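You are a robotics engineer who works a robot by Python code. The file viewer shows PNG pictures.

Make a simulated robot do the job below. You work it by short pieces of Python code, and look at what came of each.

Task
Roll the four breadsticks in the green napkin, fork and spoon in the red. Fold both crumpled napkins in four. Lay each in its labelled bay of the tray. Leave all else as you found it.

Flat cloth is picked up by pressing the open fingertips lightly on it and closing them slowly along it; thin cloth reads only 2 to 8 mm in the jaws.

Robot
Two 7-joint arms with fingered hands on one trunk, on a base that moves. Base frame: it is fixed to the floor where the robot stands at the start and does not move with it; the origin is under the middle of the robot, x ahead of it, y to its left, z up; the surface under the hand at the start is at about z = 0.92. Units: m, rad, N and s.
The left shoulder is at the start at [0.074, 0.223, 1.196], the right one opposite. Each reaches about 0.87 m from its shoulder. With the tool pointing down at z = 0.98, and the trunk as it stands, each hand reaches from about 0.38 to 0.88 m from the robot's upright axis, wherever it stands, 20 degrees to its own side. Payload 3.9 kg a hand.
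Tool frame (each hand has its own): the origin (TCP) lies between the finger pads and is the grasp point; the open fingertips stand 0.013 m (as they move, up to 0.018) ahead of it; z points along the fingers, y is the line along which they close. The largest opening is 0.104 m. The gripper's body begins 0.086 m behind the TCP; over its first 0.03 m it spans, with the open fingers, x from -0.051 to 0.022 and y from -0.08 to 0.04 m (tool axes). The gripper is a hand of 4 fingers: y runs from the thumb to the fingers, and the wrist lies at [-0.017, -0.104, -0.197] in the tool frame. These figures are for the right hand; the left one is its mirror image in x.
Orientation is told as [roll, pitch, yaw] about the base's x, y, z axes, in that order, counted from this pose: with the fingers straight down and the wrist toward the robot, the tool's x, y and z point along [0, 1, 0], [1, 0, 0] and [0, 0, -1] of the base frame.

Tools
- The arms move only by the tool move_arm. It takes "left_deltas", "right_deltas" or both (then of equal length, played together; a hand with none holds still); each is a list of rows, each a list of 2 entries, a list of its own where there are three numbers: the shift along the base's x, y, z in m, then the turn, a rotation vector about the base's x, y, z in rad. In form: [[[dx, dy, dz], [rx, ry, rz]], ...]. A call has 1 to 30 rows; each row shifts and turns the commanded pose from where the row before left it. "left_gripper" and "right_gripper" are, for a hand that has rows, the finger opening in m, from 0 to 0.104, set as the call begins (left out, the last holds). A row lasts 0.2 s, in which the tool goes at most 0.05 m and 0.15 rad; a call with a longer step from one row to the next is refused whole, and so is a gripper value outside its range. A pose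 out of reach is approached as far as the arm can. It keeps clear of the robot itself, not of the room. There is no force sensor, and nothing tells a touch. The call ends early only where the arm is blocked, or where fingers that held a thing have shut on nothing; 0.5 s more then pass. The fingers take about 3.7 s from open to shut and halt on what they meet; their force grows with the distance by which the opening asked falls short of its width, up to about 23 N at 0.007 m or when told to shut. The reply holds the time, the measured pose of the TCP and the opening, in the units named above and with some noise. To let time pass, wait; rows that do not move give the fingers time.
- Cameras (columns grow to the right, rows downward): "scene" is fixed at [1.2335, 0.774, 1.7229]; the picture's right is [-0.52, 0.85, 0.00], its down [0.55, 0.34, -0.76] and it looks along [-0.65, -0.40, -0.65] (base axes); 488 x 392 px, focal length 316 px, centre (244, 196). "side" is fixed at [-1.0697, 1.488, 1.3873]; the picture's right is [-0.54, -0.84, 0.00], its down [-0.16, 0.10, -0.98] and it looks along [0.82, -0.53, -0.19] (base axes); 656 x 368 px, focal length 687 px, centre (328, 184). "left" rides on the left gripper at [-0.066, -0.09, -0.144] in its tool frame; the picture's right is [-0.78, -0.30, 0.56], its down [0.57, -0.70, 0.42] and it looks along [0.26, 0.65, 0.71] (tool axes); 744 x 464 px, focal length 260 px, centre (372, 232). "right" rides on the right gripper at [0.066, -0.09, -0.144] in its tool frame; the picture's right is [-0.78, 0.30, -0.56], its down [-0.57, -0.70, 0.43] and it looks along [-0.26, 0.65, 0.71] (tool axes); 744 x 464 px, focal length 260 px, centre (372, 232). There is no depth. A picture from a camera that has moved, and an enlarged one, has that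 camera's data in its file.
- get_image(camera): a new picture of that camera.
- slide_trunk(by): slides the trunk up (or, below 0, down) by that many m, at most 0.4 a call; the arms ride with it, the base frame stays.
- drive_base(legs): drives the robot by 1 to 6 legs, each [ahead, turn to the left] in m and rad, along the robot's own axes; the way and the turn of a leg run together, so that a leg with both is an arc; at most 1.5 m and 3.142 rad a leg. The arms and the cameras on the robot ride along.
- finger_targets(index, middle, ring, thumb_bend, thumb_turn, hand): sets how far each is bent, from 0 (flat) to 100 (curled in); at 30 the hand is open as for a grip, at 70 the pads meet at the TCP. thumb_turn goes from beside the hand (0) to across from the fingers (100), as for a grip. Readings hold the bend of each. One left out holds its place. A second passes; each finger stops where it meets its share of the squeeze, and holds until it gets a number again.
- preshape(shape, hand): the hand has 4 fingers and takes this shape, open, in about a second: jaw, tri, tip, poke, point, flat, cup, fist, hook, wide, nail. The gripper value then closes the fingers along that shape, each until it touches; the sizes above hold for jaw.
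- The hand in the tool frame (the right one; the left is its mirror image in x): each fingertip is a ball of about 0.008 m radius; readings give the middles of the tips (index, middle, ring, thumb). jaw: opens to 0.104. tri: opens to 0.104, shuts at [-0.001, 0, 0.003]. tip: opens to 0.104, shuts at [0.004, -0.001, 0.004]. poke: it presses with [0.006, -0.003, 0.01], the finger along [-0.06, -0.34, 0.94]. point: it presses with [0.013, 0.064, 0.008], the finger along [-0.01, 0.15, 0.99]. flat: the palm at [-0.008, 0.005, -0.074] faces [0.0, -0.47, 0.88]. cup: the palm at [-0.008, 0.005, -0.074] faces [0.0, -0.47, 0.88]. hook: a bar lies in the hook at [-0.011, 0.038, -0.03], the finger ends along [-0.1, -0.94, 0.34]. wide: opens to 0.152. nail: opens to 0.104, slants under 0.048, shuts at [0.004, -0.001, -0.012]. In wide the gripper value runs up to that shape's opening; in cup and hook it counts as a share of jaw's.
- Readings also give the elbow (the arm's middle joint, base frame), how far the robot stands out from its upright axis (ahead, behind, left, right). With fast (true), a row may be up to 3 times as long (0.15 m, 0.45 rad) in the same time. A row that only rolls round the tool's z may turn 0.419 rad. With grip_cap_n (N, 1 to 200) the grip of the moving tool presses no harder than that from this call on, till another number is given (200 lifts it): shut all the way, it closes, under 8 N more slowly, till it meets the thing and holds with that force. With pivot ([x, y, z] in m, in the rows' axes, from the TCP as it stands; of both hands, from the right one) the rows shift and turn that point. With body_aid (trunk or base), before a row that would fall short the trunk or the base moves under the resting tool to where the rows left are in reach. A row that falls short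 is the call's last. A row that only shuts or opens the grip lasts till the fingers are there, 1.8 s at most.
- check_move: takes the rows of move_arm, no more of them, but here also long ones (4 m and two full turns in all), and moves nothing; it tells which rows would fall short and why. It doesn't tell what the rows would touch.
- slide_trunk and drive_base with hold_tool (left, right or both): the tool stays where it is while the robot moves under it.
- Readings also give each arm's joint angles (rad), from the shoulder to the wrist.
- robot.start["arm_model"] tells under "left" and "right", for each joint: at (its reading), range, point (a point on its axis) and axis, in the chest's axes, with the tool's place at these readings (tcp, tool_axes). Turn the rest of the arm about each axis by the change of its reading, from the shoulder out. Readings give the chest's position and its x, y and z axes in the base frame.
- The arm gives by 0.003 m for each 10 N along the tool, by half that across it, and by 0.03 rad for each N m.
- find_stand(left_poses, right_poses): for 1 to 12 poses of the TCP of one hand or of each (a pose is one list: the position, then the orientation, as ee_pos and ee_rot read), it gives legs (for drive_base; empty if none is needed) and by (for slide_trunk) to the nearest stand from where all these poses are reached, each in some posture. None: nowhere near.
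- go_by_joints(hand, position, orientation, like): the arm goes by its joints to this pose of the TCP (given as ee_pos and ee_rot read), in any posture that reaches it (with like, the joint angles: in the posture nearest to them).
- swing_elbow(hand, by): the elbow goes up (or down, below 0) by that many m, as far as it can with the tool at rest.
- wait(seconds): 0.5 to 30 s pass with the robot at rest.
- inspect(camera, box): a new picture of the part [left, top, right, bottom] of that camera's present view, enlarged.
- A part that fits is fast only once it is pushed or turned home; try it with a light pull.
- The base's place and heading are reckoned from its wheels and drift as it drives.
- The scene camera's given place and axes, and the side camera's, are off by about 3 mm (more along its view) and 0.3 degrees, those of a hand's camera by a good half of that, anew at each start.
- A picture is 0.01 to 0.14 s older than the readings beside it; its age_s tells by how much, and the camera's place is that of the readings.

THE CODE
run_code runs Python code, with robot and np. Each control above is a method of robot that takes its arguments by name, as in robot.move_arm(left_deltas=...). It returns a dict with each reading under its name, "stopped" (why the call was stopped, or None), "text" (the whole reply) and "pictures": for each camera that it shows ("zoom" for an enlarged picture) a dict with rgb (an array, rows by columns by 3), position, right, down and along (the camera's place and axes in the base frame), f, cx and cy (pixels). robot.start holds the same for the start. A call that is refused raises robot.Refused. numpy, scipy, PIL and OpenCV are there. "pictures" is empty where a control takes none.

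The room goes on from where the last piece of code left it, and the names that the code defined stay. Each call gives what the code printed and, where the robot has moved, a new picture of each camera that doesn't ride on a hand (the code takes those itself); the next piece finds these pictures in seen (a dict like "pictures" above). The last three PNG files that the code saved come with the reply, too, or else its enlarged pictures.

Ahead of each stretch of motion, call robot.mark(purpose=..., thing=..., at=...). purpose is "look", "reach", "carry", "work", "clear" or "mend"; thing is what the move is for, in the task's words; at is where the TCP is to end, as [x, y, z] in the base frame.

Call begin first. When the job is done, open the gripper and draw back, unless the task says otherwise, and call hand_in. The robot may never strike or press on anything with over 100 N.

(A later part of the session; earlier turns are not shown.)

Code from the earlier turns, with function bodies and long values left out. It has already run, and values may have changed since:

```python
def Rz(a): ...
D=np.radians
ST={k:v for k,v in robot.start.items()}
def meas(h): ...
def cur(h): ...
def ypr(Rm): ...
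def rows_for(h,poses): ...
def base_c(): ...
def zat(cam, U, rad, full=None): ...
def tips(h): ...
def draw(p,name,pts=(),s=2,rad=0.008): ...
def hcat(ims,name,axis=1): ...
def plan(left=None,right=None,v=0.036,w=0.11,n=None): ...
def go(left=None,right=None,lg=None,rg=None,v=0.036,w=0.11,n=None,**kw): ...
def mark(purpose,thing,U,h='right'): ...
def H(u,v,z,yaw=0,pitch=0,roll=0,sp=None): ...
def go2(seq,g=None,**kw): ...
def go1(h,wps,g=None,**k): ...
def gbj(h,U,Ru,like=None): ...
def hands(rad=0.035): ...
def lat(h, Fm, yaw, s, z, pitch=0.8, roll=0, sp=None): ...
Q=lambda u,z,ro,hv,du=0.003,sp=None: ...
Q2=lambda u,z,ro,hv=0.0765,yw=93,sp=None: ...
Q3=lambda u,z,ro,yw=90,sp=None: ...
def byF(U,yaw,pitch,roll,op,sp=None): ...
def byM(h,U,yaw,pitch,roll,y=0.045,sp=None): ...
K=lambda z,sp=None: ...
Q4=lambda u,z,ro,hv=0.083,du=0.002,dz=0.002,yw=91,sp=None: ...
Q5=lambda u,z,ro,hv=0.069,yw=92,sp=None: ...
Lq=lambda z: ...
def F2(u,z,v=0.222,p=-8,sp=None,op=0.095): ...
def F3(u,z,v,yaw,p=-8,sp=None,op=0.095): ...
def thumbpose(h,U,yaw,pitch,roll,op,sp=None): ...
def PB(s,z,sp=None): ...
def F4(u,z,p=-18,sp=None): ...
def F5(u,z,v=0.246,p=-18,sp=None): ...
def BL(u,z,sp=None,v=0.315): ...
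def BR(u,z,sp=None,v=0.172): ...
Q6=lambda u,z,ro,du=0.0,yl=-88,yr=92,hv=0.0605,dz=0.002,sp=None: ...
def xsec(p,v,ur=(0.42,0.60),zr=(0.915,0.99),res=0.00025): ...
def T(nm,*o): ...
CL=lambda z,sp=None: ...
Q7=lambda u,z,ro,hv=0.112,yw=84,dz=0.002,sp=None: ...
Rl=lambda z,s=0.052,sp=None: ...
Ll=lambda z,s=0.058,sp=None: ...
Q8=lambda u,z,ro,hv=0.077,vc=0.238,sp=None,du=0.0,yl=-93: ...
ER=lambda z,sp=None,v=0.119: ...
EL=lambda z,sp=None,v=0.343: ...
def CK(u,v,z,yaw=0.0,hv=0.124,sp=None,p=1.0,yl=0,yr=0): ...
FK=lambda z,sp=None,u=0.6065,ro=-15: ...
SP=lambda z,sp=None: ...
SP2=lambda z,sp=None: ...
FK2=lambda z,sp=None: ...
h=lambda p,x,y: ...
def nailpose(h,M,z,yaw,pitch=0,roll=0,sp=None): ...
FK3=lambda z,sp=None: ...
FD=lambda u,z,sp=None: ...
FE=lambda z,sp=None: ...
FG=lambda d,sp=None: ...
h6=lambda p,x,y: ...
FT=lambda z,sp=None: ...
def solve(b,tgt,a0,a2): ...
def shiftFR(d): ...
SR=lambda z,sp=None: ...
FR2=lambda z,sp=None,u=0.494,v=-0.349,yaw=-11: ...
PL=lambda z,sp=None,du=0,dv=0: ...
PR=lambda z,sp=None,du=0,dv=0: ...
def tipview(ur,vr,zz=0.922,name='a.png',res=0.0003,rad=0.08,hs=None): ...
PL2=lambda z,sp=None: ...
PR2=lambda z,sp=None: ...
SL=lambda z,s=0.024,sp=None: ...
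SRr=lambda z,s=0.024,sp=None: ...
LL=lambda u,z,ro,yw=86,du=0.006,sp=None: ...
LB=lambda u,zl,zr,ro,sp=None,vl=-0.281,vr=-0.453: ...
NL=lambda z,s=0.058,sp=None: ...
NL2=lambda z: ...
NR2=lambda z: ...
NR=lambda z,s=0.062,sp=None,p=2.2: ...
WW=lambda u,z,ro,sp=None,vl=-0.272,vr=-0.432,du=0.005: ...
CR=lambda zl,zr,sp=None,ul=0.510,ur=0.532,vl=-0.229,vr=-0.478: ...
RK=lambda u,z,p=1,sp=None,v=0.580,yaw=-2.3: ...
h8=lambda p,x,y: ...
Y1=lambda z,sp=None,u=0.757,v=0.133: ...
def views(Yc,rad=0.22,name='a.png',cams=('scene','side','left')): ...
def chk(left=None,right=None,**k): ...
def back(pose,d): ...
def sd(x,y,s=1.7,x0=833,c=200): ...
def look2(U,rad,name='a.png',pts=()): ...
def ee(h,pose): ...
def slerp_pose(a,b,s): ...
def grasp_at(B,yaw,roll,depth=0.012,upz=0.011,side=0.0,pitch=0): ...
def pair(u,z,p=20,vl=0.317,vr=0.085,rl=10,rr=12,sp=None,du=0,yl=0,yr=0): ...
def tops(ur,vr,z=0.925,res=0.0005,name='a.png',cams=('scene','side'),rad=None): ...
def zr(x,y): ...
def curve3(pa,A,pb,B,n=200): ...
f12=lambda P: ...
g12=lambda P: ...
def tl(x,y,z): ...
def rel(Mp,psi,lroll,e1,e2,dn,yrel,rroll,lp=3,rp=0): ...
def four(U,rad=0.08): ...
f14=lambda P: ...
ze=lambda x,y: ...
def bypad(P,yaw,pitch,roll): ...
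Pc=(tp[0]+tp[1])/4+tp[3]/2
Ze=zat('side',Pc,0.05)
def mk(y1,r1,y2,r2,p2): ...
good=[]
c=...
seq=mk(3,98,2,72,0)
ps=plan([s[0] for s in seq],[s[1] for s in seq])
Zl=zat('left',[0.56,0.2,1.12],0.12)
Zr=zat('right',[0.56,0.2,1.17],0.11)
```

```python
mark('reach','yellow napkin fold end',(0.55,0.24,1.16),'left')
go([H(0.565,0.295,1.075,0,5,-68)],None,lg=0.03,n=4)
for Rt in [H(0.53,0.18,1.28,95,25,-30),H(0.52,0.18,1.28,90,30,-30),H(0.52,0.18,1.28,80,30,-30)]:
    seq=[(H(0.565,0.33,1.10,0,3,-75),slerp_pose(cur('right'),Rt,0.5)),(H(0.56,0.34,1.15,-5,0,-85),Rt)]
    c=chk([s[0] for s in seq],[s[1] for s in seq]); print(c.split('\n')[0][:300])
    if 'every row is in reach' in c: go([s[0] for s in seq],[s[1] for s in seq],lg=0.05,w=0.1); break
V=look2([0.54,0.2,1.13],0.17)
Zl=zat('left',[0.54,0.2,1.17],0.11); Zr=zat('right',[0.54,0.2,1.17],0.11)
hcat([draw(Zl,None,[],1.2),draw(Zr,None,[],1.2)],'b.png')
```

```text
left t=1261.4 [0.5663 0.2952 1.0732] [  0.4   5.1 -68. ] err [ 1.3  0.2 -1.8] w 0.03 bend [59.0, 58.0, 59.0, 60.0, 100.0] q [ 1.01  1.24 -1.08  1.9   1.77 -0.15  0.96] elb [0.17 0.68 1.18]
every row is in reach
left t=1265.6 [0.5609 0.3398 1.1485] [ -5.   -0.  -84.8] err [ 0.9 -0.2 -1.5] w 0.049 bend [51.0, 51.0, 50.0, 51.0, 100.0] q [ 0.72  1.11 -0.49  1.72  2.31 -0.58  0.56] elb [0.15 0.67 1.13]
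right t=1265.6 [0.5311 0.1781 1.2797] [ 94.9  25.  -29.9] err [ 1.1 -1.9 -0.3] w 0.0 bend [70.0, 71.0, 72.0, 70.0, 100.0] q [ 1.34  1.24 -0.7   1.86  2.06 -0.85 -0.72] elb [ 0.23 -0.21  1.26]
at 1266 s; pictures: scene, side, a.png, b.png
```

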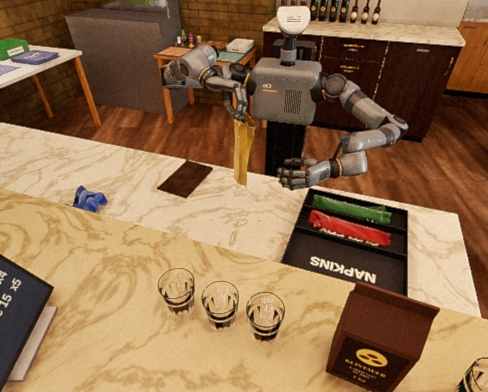

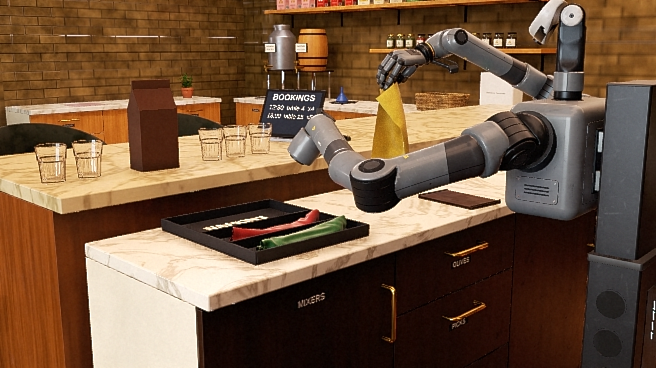

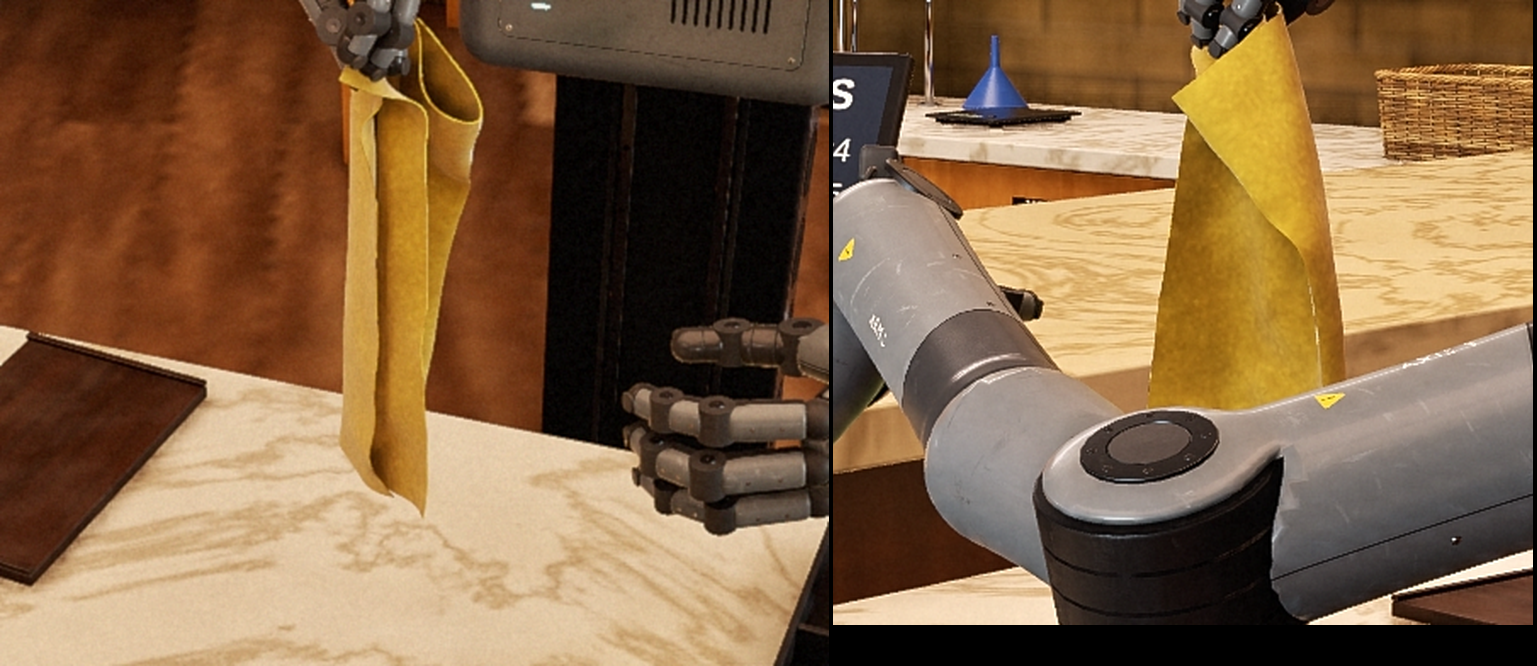

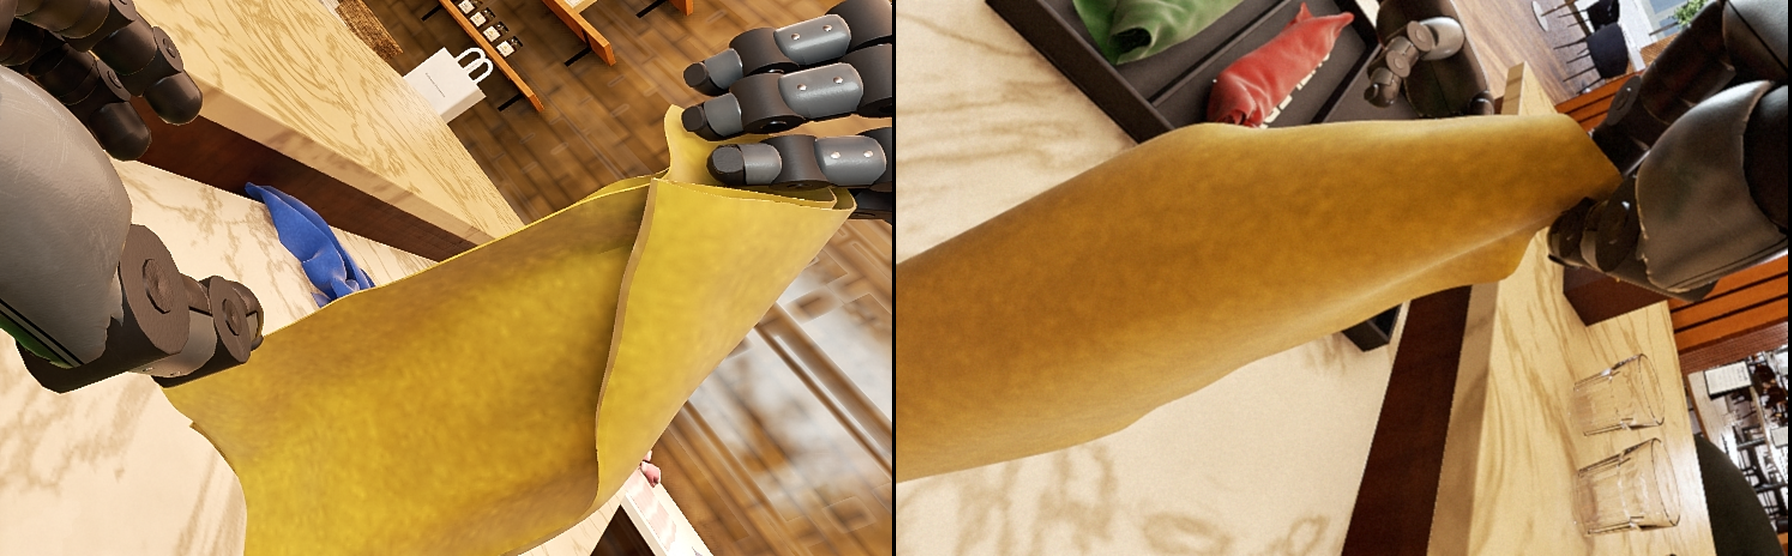

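```python
S,E=V['scene'],V['side']
N_=T('N',(E,*sd(1172,96)),(Zl,655/1.2,180/1.2),(S,476/1.7,122/1.7))
K_=T('kink',(E,*sd(1300,246)),(Zl,598/1.2,458/1.2),(S,469/1.7,182/1.7))
R_=T('ridge',(E,*sd(1281,12)),(Zl,852/1.2,209/1.2))
R2=T('ridge2',(E,*sd(1281,12)),(S,421/1.7,20/1.7))
print(np.round(tips('right'),3), np.linalg.norm(N_-meas('right')[0]))
es=(R_-N_)/np.linalg.norm(R_-N_); ef=(K_-N_)/np.linalg.norm(K_-N_); print(np.round(es,2),np.round(ef,2),np.round(np.cross(es,ef),2))
```

```text
N [0.5293 0.2293 1.2493] [2.1 2.1 0.8]
kink [0.4665 0.2034 1.1773] [4.5 4.4 2.4]
ridge [0.501  0.1757 1.2918] [2.2 2.2]
ridge2 [0.4962 0.1882 1.2881] [7.2 7.2]
[[0.526 0.183 1.275]
 [0.544 0.18  1.282]
 [0.557 0.175 1.293]
 [0.535 0.17  1.272]] 0.05963332832861856
[-0.38 -0.72  0.57] [-0.63 -0.26 -0.73] [ 0.68 -0.64 -0.36]
at 1266 s; pictures: none, as the robot has not moved
```

```python
def frame(y,z):
    z=np.array(z,float); z/=np.linalg.norm(z); y=np.array(y,float); y-=z*(y@z); y/=np.linalg.norm(y); return np.c_[np.cross(y,z),y,z]
n_=np.cross(es,ef); n_/=np.linalg.norm(n_)
Pn=N_+es*0.011+ef*0.014
for ang in (35,50,65):
  for blend in (0,0.4):
    z_=ef*np.cos(D(ang))+es*np.sin(D(ang)); Rm=frame(n_+blend*np.array([1,0,0.3]),z_+blend*np.array([0.5,-0.6,0]))
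    G=(tuple(Pn-Rm[:,2]*0.0035),Rm)
    print(ang,blend,ypr(Rm),chk([back(G,0.045),G]).split('\n')[0][:170])
```

```text
35 0 [-43.5 -21.  -73.5] every row is in reach
35 0.4 [-29.1 -10.3 -75.2] every row is in reach
50 0 [-43.5 -21.  -88.3] every row is in reach
50 0.4 [-27.2 -10.7 -88.5] every row is in reach
65 0 [ -43.5  -21.  -103.1] every row is in reach
65 0.4 [ -24.8  -12.  -101.3] every row is in reach
at 1266 s; pictures: scene, side
```

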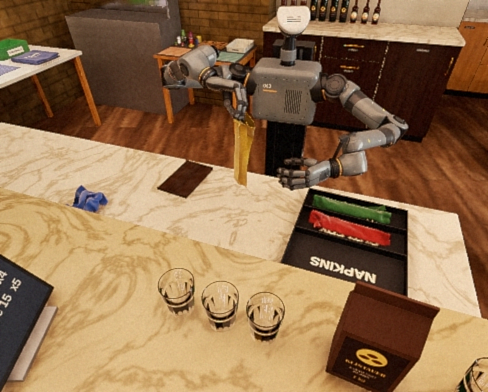

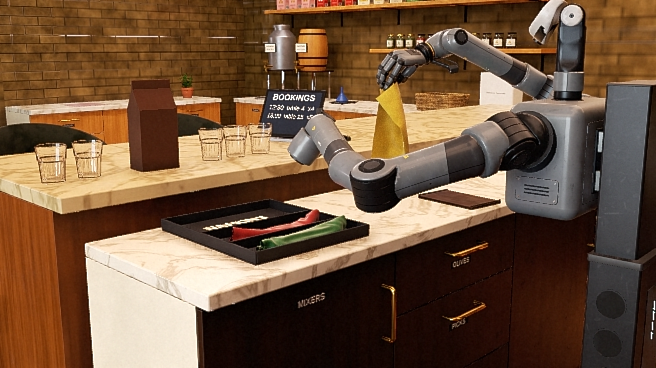

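```python
Pn=N_+es*0.013+ef*0.015
G=bypad(Pn,-38,-16,-76); W=[back(G,0.05),G]
c=chk(W); print(c.split('\n')[0][:200])
if 'every row is in reach' in c: go(W,None,lg=0.03,v=0.025)
tp=tips('left'); Pc=(tp[0]+tp[1])/4+tp[3]/2
Ze=zat('side',Pc,0.05); Zl=zat('left',Pc,0.04); Zs=zat('scene',Pc,0.06)
hcat([draw(Zs,None,[Pc],1.4,0.003),draw(Ze,None,[Pc],1.4,0.003)],'a.png'); draw(Zl,'b.png',[Pc],1.2,0.003);
```

```text
every row is in reach
left t=1268.1 [0.518  0.2172 1.245 ] [-37.9 -16.3 -76. ] err [ 0.9 -1.4 -1.7] w 0.0289 bend [58.0, 59.0, 58.0, 59.0, 100.0] q [ 1.31  0.79 -0.65  1.28  2.3  -1.3   0.76] elb [0.27 0.57 1.2 ]
at 1268 s; pictures: scene, side, a.png, b.png
```

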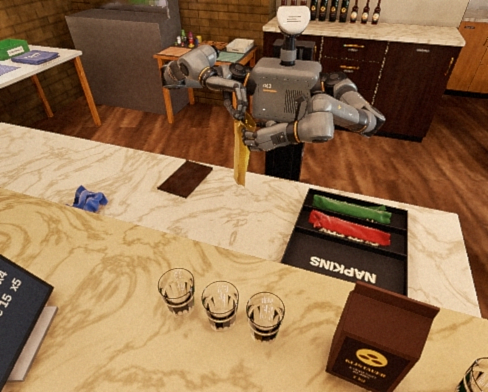

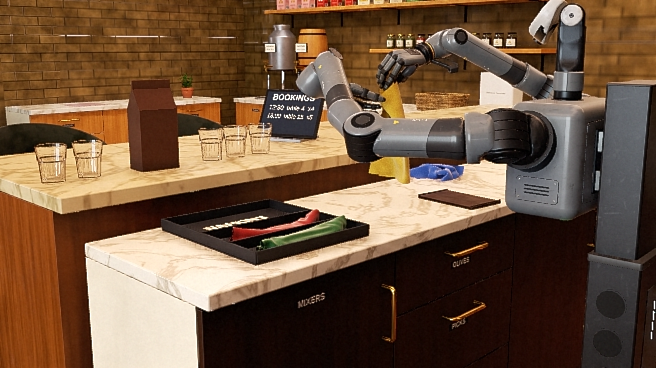

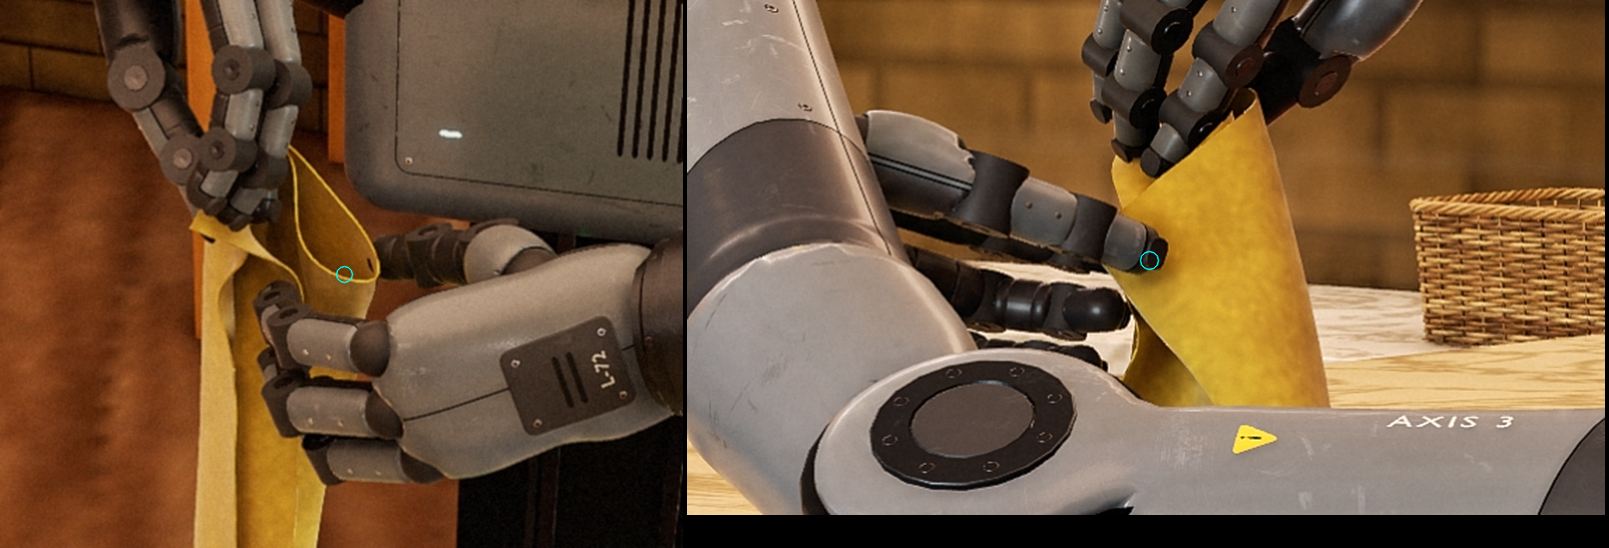

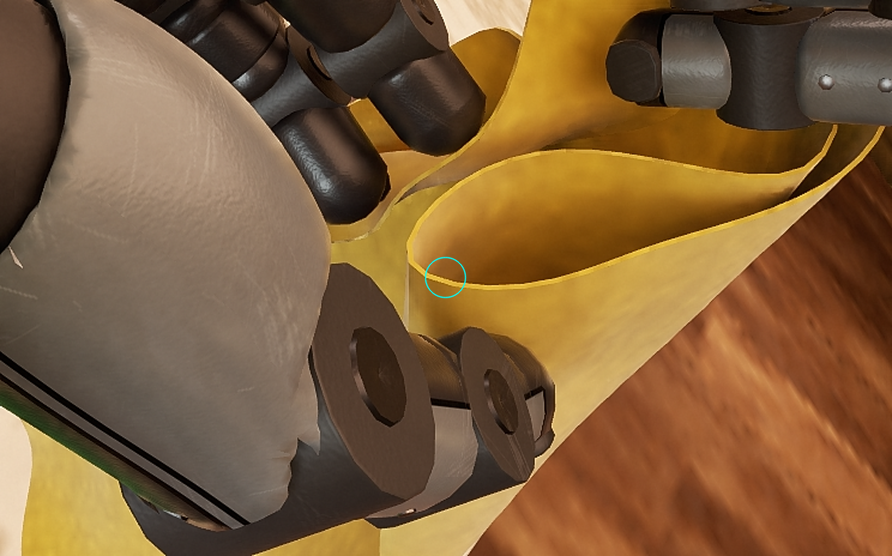

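```python
p,Rm=meas('left')
e=curve3(Zl,f12([(519,50),(505,95),(480,135),(440,165),(405,188),(380,225),(340,240)]),Zs,f14([(240,238),(270,256),(292,278),(301,305),(303,340),(305,400),(310,480)]))
for x in e: print('edge',np.round((x[:3]-p)@Rm*1000),round(x[3]*1000,1))
e=curve3(Zl,f12([(700,170),(600,152),(520,155),(450,190),(410,250),(450,285),(560,278)]),Zs,f14([(296,215),(310,250),(335,272),(360,281),(376,272),(372,250),(350,215),(320,175)]))
for x in e: print('tube',np.round((x[:3]-p)@Rm*1000),round(x[3]*1000,1))
print(np.round(np.array(ST['left_fingertips'])*1000))
```

```text
edge [-24.  25.   4.] 0.0
edge [-19.  21.   6.] 0.1
edge [-12.  19.   7.] 0.0
edge [-4. 18.  7.] 0.1
edge [ 3. 18.  7.] 0.1
edge [12. 18. 12.] 0.1
edge [20. 21. 13.] 0.1
tube [-38.  -8.   5.] 0.8
tube [-27.   5.   9.] 0.0
tube [-24.  -4. -17.] 0.1
tube [-15.  -5. -20.] 0.1
tube [-0. -0. -6.] 0.0
tube [ -5. -10.  -9.] 0.0
tube [-9. -0. 24.] 0.0
[[ -9.  24.   4.]
 [ 11.  22.   4.]
 [ 31.  23.   0.]
 [  0. -25.   3.]]
at 1268 s; pictures: none, as the robot has not moved
```

```python
pc,Rc_=cur('left')
go([(tuple(pc+Rc_@np.array([-0.005,-0.001,-0.0075])),Rc_)],None,n=2)
go1('left',[cur('left')],0.0,n=1,grip_cap_n=20)
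if ST['left_grip_width']>0.004: go(None,None,lg=0.0,n=1)
Zl=zat('left',Pc,0.04); Zs=zat('scene',Pc,0.06)
hcat([draw(Zs,None,[],1.4),draw(Zl,None,[],1.2)],'a.png');
```

```text
left t=1269.6 [0.522  0.221  1.2525] [-38.  -16.2 -76. ] err [ 0.4 -1.8 -0.8] w 0.0289 bend [58.0, 59.0, 58.0, 59.0, 100.0] q [ 1.33  0.78 -0.64  1.25  2.3  -1.33  0.75] elb [0.27 0.57 1.21]
left t=1271.4 [0.522  0.2211 1.2523] [-38.  -16.2 -76. ] err [ 0.4 -1.7 -1. ] w 0.0 bend [71.0, 71.0, 72.0, 70.0, 100.0] q [ 1.33  0.78 -0.64  1.25  2.3  -1.33  0.75] elb [0.27 0.57 1.21]
at 1272 s; pictures: scene, side, a.png
```

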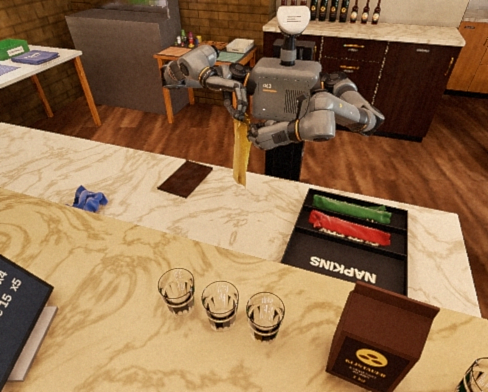

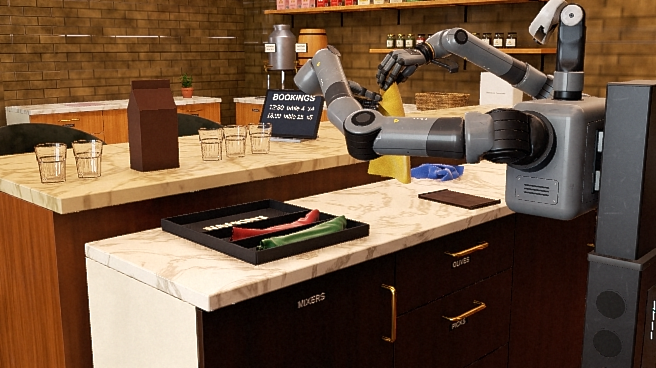

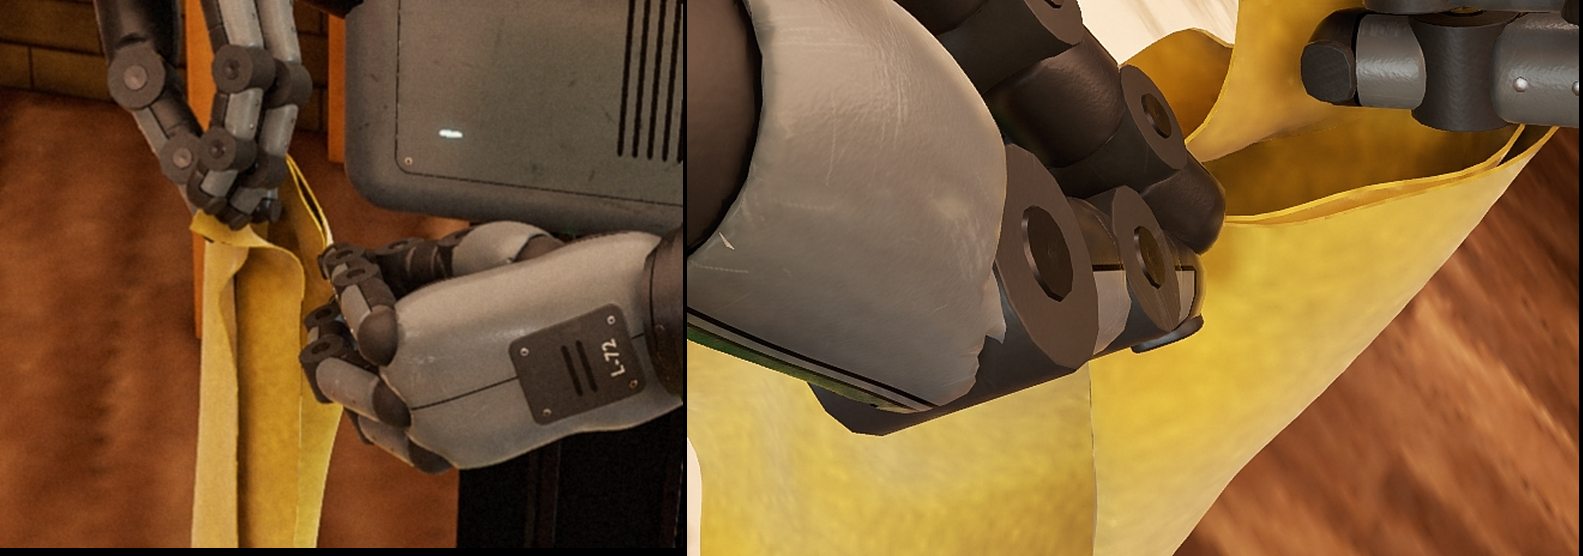

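```python
seq=[(H(0.515,0.243,1.26,-22,0,-64),H(0.532,0.168,1.275,50,22,-20)),(H(0.53,0.256,1.275,0,18,-45),H(0.53,0.154,1.275,0,18,-10))]
ps=plan([s[0] for s in seq],[s[1] for s in seq])
print([round(float(np.linalg.norm(np.array(a[0])-b[0])),3) for a,b in zip(ps['left'],ps['right'])])
c=chk([s[0] for s in seq],[s[1] for s in seq]); print(c.split('\n')[0][:300])
mark('work','yellow napkin',(0.53,0.256,1.275),'left')
if 'every row is in reach' in c: go2(seq)
V=look2([0.53,0.2,1.15],0.17)
Zl=zat('left',[0.53,0.2,1.19],0.11); Zr=zat('right',[0.53,0.2,1.19],0.11)
hcat([draw(Zl,None,[],1.2),draw(Zr,None,[],1.2)],'b.png')
print(ST['stands out'])
```

```text
[0.053, 0.056, 0.06, 0.065, 0.07, 0.074, 0.078, 0.082, 0.085, 0.089, 0.092, 0.095, 0.098, 0.101, 0.102]
every row is in reach
left t=1278.8 [0.5305 0.2549 1.2736] [  0.1  17.9 -45. ] err [ 0.5 -1.1 -1.4] w 0.0 bend [71.0, 71.0, 72.0, 70.0, 100.0] q [ 1.32  1.28 -0.89  2.09  1.17 -0.72  1.5 ] elb [0.18 0.67 1.25]
right t=1278.8 [0.5314 0.1523 1.2749] [  0.2  18.  -10.4] err [ 1.4 -1.7 -0.1] w 0.0 bend [70.0, 72.0, 72.0, 70.0, 100.0] q [ 1.77  1.04 -1.16  2.    1.04 -1.67  1.27] elb [ 0.26 -0.14  1.33]
[0.65, 0.24, 0.51, 0.43]
at 1280 s; pictures: scene, side, a.png, b.png
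```

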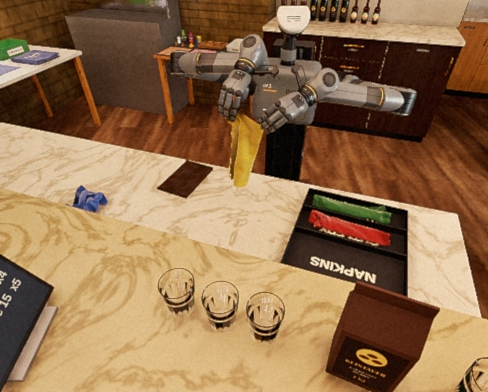

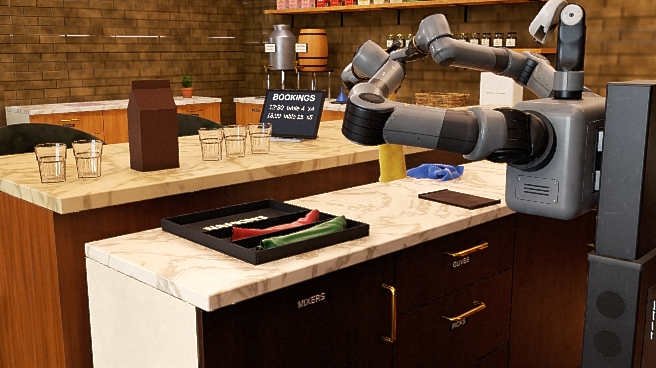

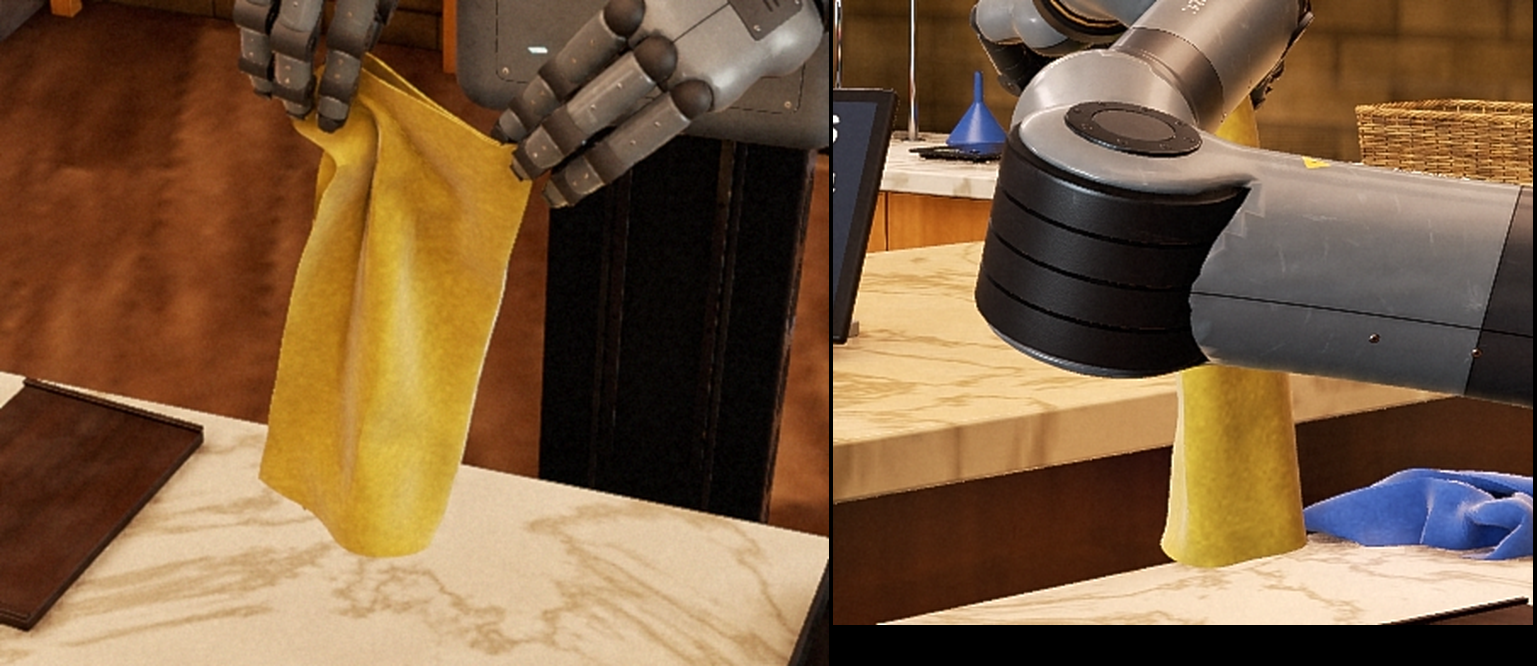

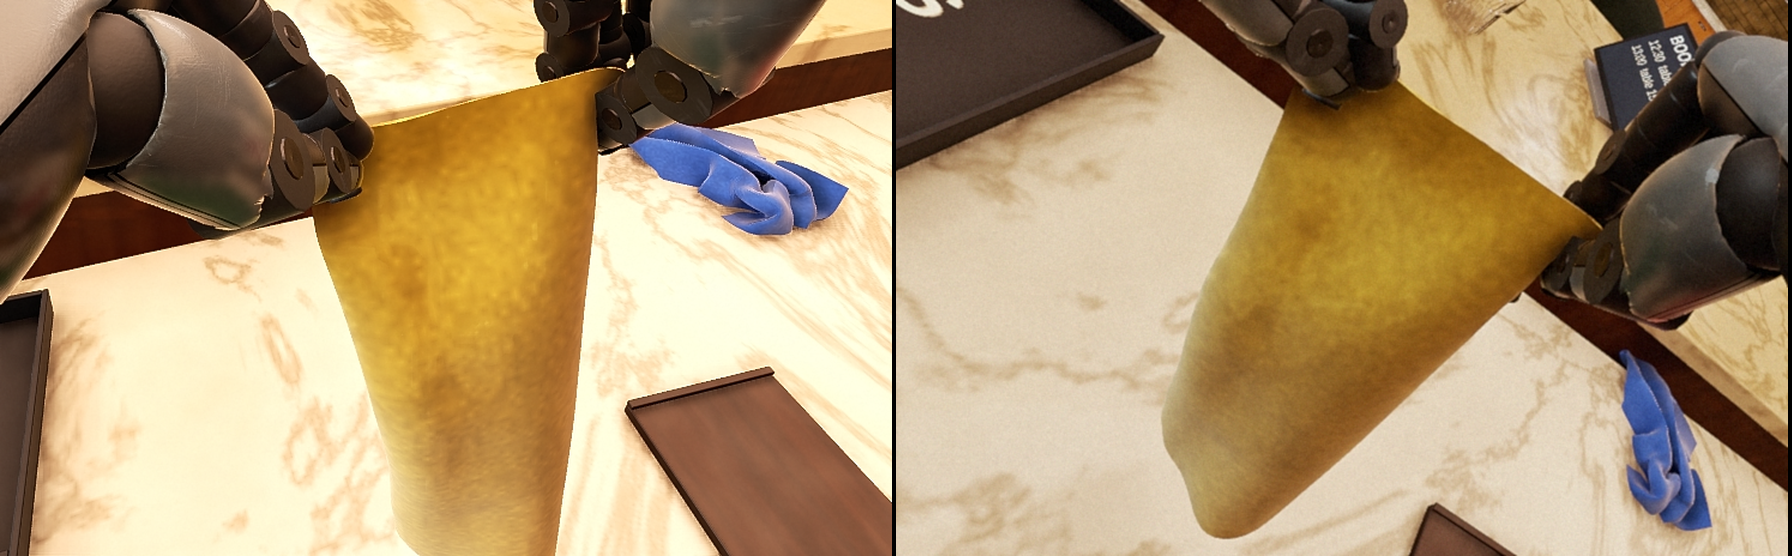

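```python
for Lt,Rt in [(H(0.53,0.26,1.275,0,18,-50),H(0.53,0.152,1.275,0,18,-40)),(H(0.53,0.26,1.275,-8,10,-48),H(0.53,0.152,1.275,5,30,-40)),(H(0.53,0.26,1.275,-8,5,-45),H(0.53,0.152,1.275,5,35,-45)),(H(0.53,0.26,1.275,-10,15,-55),H(0.53,0.152,1.275,10,25,-35)),(H(0.53,0.26,1.275,0,0,-45),H(0.53,0.152,1.275,0,40,-45)),(H(0.53,0.26,1.275,0,15,-60),H(0.53,0.152,1.275,0,25,-28))]:
    print(ypr(Lt[1]),ypr(Rt[1]),chk([Lt],[Rt]).split('\n')[0][:200])
```

```text
[  0.  18. -50.] [  0.  18. -40.] every row is in reach
[ -8.  10. -48.] [  5.  30. -40.] every row is in reach
[ -8.   5. -45.] [  5.  35. -45.] every row is in reach
[-10.  15. -55.] [ 10.  25. -35.] every row is in reach
[  0.  -0. -45.] [ -0.  40. -45.] every row is in reach
[ -0.  15. -60.] [  0.  25. -28.] every row is in reach
at 1281 s; pictures: scene, side
```

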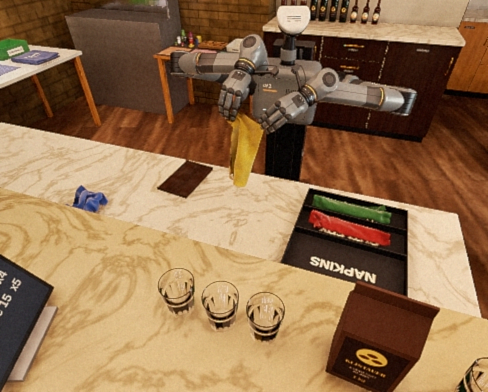

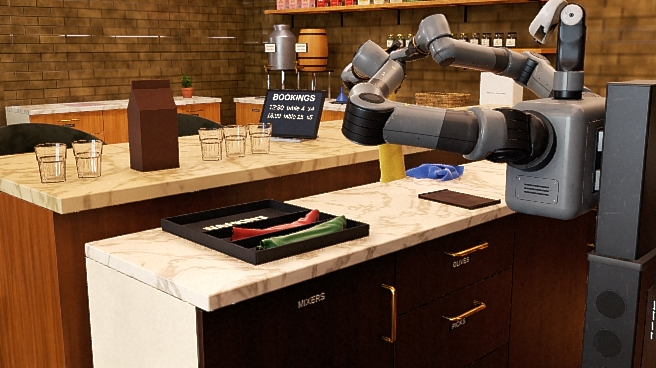

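```python
Lt,Rt=H(0.53,0.261,1.275,0,14,-48),H(0.53,0.151,1.275,0,24,-43)
go2([(Lt,Rt)],n=6)
V=look2([0.53,0.2,1.15],0.17)
Zl=zat('left',[0.53,0.2,1.19],0.11); Zr=zat('right',[0.53,0.2,1.19],0.11)
hcat([draw(Zl,None,[],1.2),draw(Zr,None,[],1.2)],'b.png')
```

```text
left t=1282.2 [0.5311 0.26   1.2732] [  0.2  13.9 -47.9] err [ 1.1 -1.  -1.8] w 0.0 bend [71.0, 71.0, 72.0, 70.0, 100.0] q [ 1.32  1.29 -0.87  2.06  1.29 -0.71  1.46] elb [0.18 0.67 1.25]
right t=1282.2 [0.5318 0.1496 1.2756] [  0.1  24.1 -43. ] err [ 1.8 -1.4  0.6] w 0.0 bend [70.0, 72.0, 72.0, 70.0, 100.0] q [ 2.09  0.8  -1.62  1.86  0.96 -1.91  1.23] elb [ 0.26 -0.06  1.39]
at 1283 s; pictures: scene, side, a.png, b.png
```

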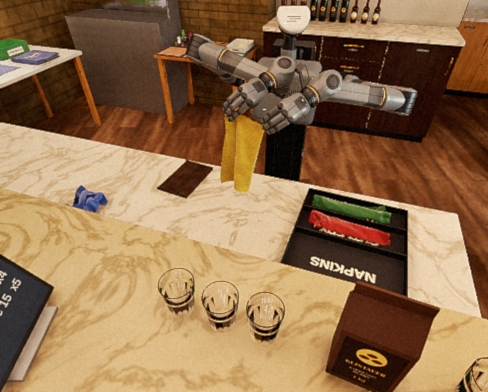

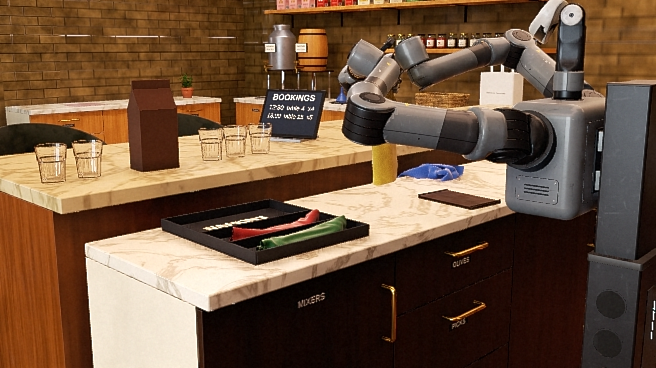

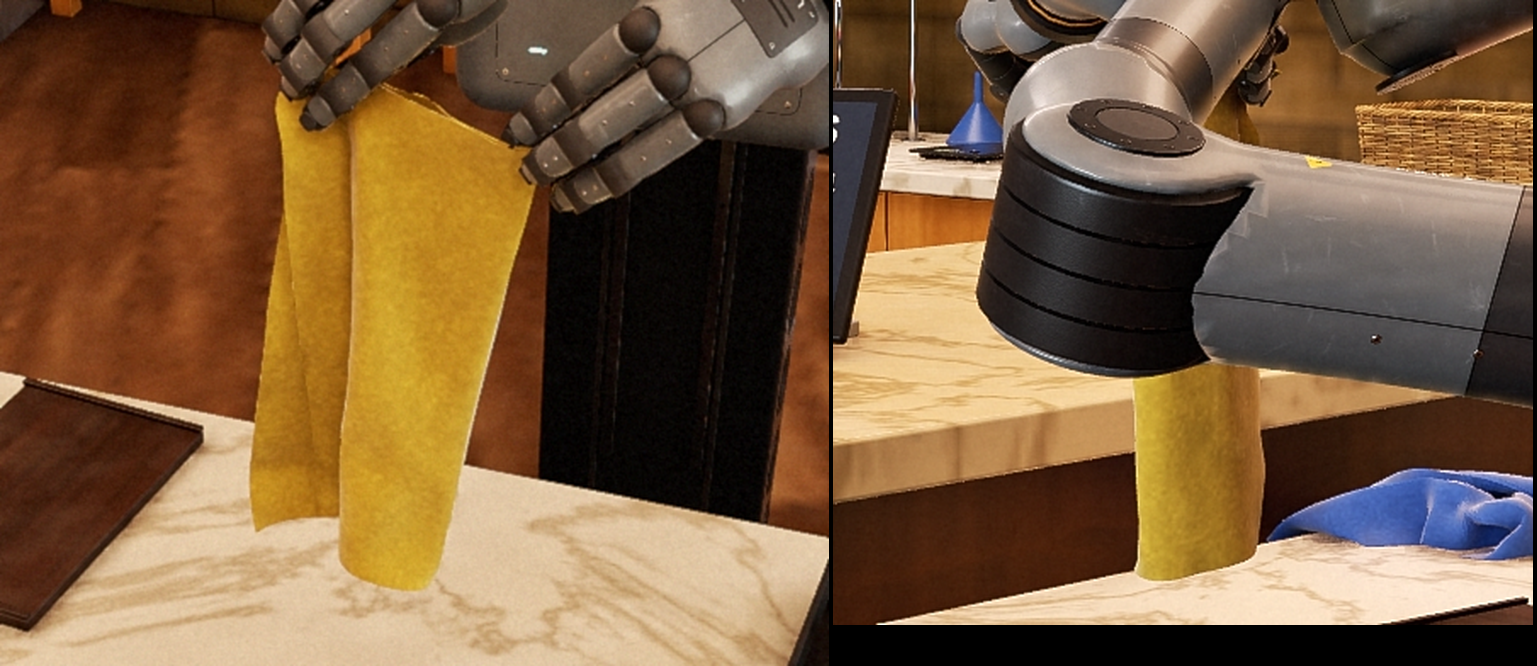

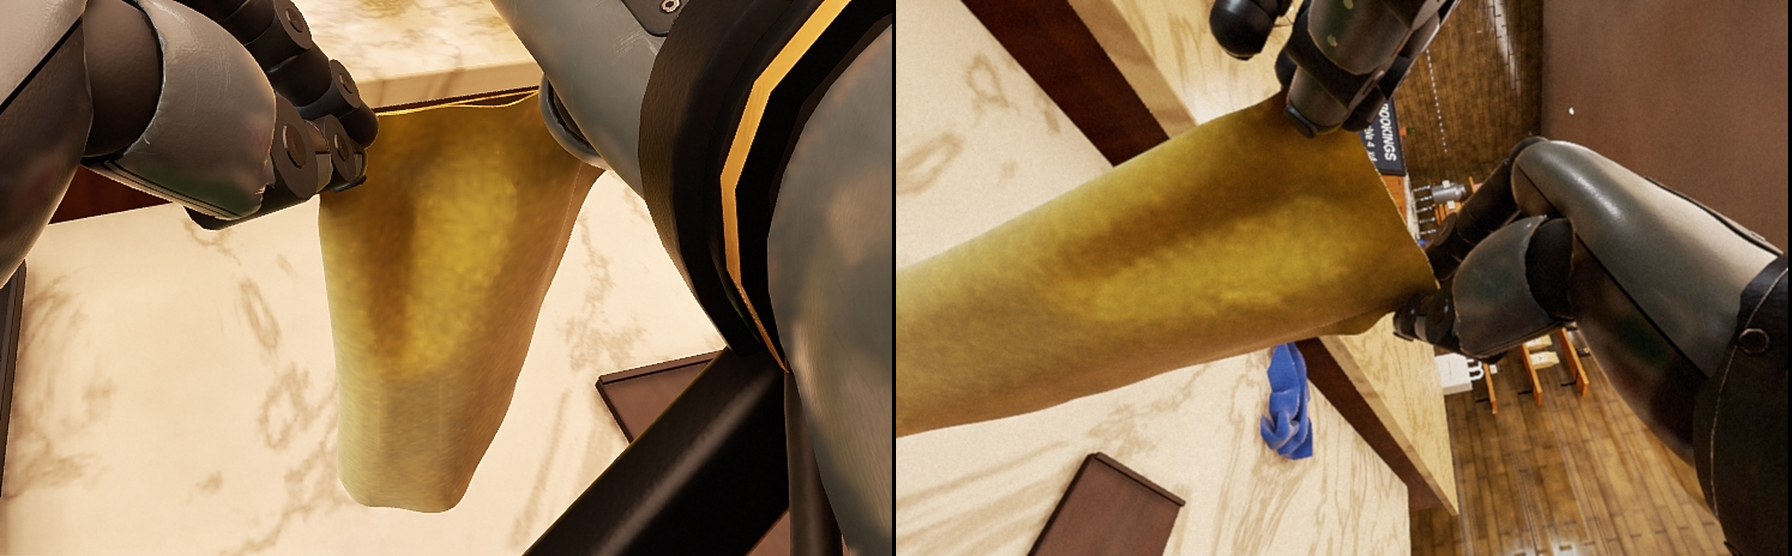

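```python
b0=base_c(); print(np.round(b0,4), ST['stands out'])
def virt(pose,b):
    dth=b0[2]-b[2]; P=np.array(pose[0]); q=Rz(dth)@np.r_[P[:2]-np.array(b[:2]),0]
    return ((b0[0]+q[0],b0[1]+q[1],P[2]),Rz(dth)@pose[1])
def duo(c,z,psi,pl=20,pr=24,rl=-45,rr=-40,w=0.11,yl=0,yr=0):
    l=np.array([-np.sin(D(psi)),np.cos(D(psi))])
    return (H(*(np.array(c)+l*w/2),z,psi+yl,pl,rl),H(*(np.array(c)-l*w/2),z,psi+yr,pr,rr))
def chk2(seq,b=None):
    if b is not None: seq=[(virt(l,b),virt(r,b)) for l,r in seq]
    ps=plan([s[0] for s in seq],[s[1] for s in seq],v=0.048,w=0.145); n=len(ps['left'])
    if n>30:
        idx=np.unique(np.round(np.linspace(0,n-1,30)).astype(int)); ps={h:[p[i] for i in idx] for h,p in ps.items()}
    t=robot.check_move(**{h+'_deltas':rows_for(h,p) for h,p in ps.items()})['text']
    return ' | '.join(l[:230] for l in t.split('\n') if 'fingertips' not in l)
for vb in (0.40,0.46,0.52):
  for rl,rr in ((-45,-40),(-30,-30)):
    b=(-0.04,vb,0); k=dict(rl=rl,rr=rr,pl=15,pr=15)
    seq=[duo((0.64,vb),1.27,45,**k),duo((0.712,0.42),1.2,88,**k),duo((0.712,0.56),1.13,88,**k),duo((0.712,0.655),1.02,88,**k),duo((0.712,0.55),1.06,88,**k),duo((0.712,0.44),0.97,88,rl=rl,rr=rr,pl=28,pr=28)]
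    print('v-dir',vb,rl,chk2(seq,b))
for vb in (0.55,0.62):
    b=(-0.04,vb,0); k=dict(pl=28,pr=28)
    seq=[duo((0.60,0.495),1.24,-2,**k),duo((0.72,0.495),1.18,-2,**k),duo((0.81,0.495),1.11,-2,**k),duo((0.79,0.495),1.05,-2,**k),duo((0.65,0.495),0.97,-2,**k)]
    print('u-dir',vb,chk2(seq,b))
```

```text
[-0.0681  0.2062  0.0511] [0.65, 0.24, 0.51, 0.35]
v-dir 0.4 -45 left hand would fall short: row 9, 11, 12, 13, 15 (row 9: the arm would meet the other arm; short by 0.006 m and 0.07 rad; another posture of the arm reaches the last pose; with body_aid the robot looks for a place from which the  | right hand would fall short: row 15, 20, 21, 22, 23 (row 15: the arm would meet the other arm; short by 0.009 m and 0.0 rad; another posture of the arm reaches the last pose; with body_aid the robot looks for a place from which th
v-dir 0.4 -30 left hand would fall short: row 6, 7, 8, 9, 10, 11, 12, 13, 14, 15, 16 (row 6: the arm would meet the other arm; short by 0.004 m and 0.087 rad; another posture of the arm reaches the last pose; with body_aid the robot looks for a | right hand would fall short: row 15, 16, 17, 18, 19, 20, 21, 22, 23, 24, 25, 26, 27, 28, 29, 30 (row 15: the arm is stretched; short by 0.005 m and 0.017 rad; the last pose is in reach with the trunk moved by -0.05 m; with body_ai
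v-dir 0.46 -45 left hand would fall short: row 10, 11, 12 (row 10: the arm would meet the other arm; short by 0.013 m and 0.105 rad; another posture of the arm reaches the last pose; with body_aid the robot looks for a place from which the rows  | right hand would fall short: row 22, 23 (row 22: the arm is stretched; short by 0.039 m and 0.0 rad; another posture of the arm reaches the last pose; with body_aid the robot looks for a place from which the rows are in reach)
v-dir 0.46 -30 left hand would fall short: row 4, 10, 12, 15 (row 4: the arm would meet the other arm; short by 0.003 m and 0.07 rad; the last pose is in reach with the trunk moved by -0.1 m; with body_aid the robot looks for a place from which  | right hand would fall short: row 18, 19, 20, 21, 22 (row 18: the arm is stretched; short by 0.023 m and 0.0 rad; another posture of the arm reaches the last pose; with body_aid the robot looks for a place from which the rows are i
v-dir 0.52 -45 left hand would fall short: row 4, 11, 12 (row 4: the arm would meet the other arm; short by 0.004 m and 0.07 rad; no clear posture reaches the last pose from here; it does with the tool turned by [-0.401, 0.087, -0.332] rad about
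v-dir 0.52 -30 left hand would fall short: row 3, 5, 10, 12, 15 (row 3: the arm would meet the other arm; short by 0.003 m and 0.07 rad; no clear posture reaches the last pose from here; it does with the tool turned by [-0.262, -0.314, -0.332] r | right hand would fall short: row 21, 22 (row 21: the arm is stretched; short by 0.048 m and 0.0 rad; another posture of the arm reaches the last pose; with body_aid the robot looks for a place from which the rows are in reach)
u-dir 0.55 every row is in reach
u-dir 0.62 every row is in reach
at 1283 s; pictures: scene, side
```

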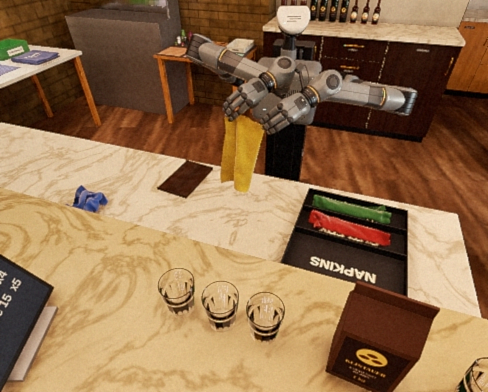

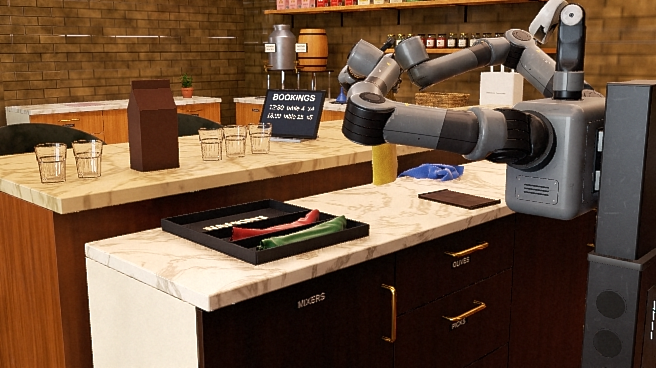

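```python
def du(u,z,pl,pr=None,v=0.206,rl=-45,rr=-38,w=0.112): return duo((u,v),z,0,pl,pl+6 if pr is None else pr,rl,rr,w)
seq=[du(0.63,1.24,14),du(0.69,1.198,14),du(0.668,1.172,14),du(0.59,1.138,12),du(0.50,1.083,8),du(0.432,1.012,4)]
rest=[du(0.50,1.055,-5),du(0.58,1.04,-15),du(0.65,0.965,-22)]
print(chk2(seq)); print(chk2(seq+rest))
```

```text
every row is in reach
every row is in reach
at 1283 s; pictures: scene, side
```

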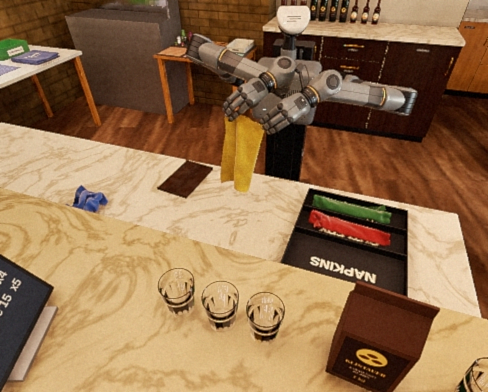

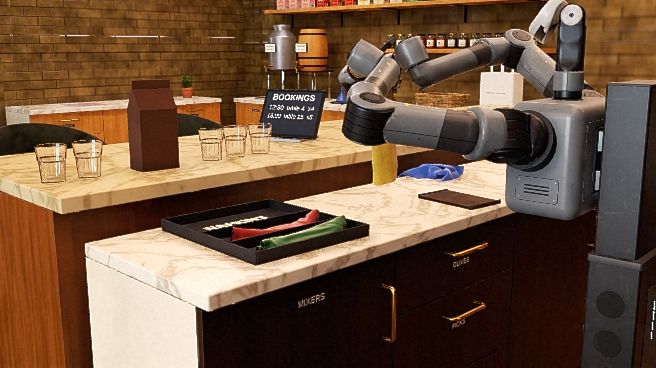

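```python
mark('work','yellow napkin',(0.432,0.15,1.012),'right')
go2(seq,v=0.024)
Z=tops((0.42,0.76),(0.08,0.34))
Zl=zat('left',[0.58,0.2,0.93],0.11); Zr=zat('right',[0.58,0.2,0.93],0.11)
hcat([draw(Zl,None,[],1.2),draw(Zr,None,[],1.2)],'b.png')
```

```text
left t=1287.4 [0.4321 0.2609 1.0097] [  0.1   4.  -45.1] err [ 0.1 -1.1 -2.3] w 0.0 bend [71.0, 71.0, 72.0, 70.0, 100.0] q [ 0.66  1.3  -0.97  2.37  0.55 -0.58  1.79] elb [0.11 0.7  1.14]
right t=1287.4 [0.4329 0.1483 1.0118] [  0.1  10.  -38.1] err [ 0.9 -1.7 -0.2] w 0.0 bend [69.0, 72.0, 72.0, 70.0, 100.0] q [ 1.98  0.69 -1.94  2.23  1.09 -1.75  1.81] elb [ 0.29 -0.04  1.34]
at 1287 s; pictures: scene, side, a.png, b.png
```

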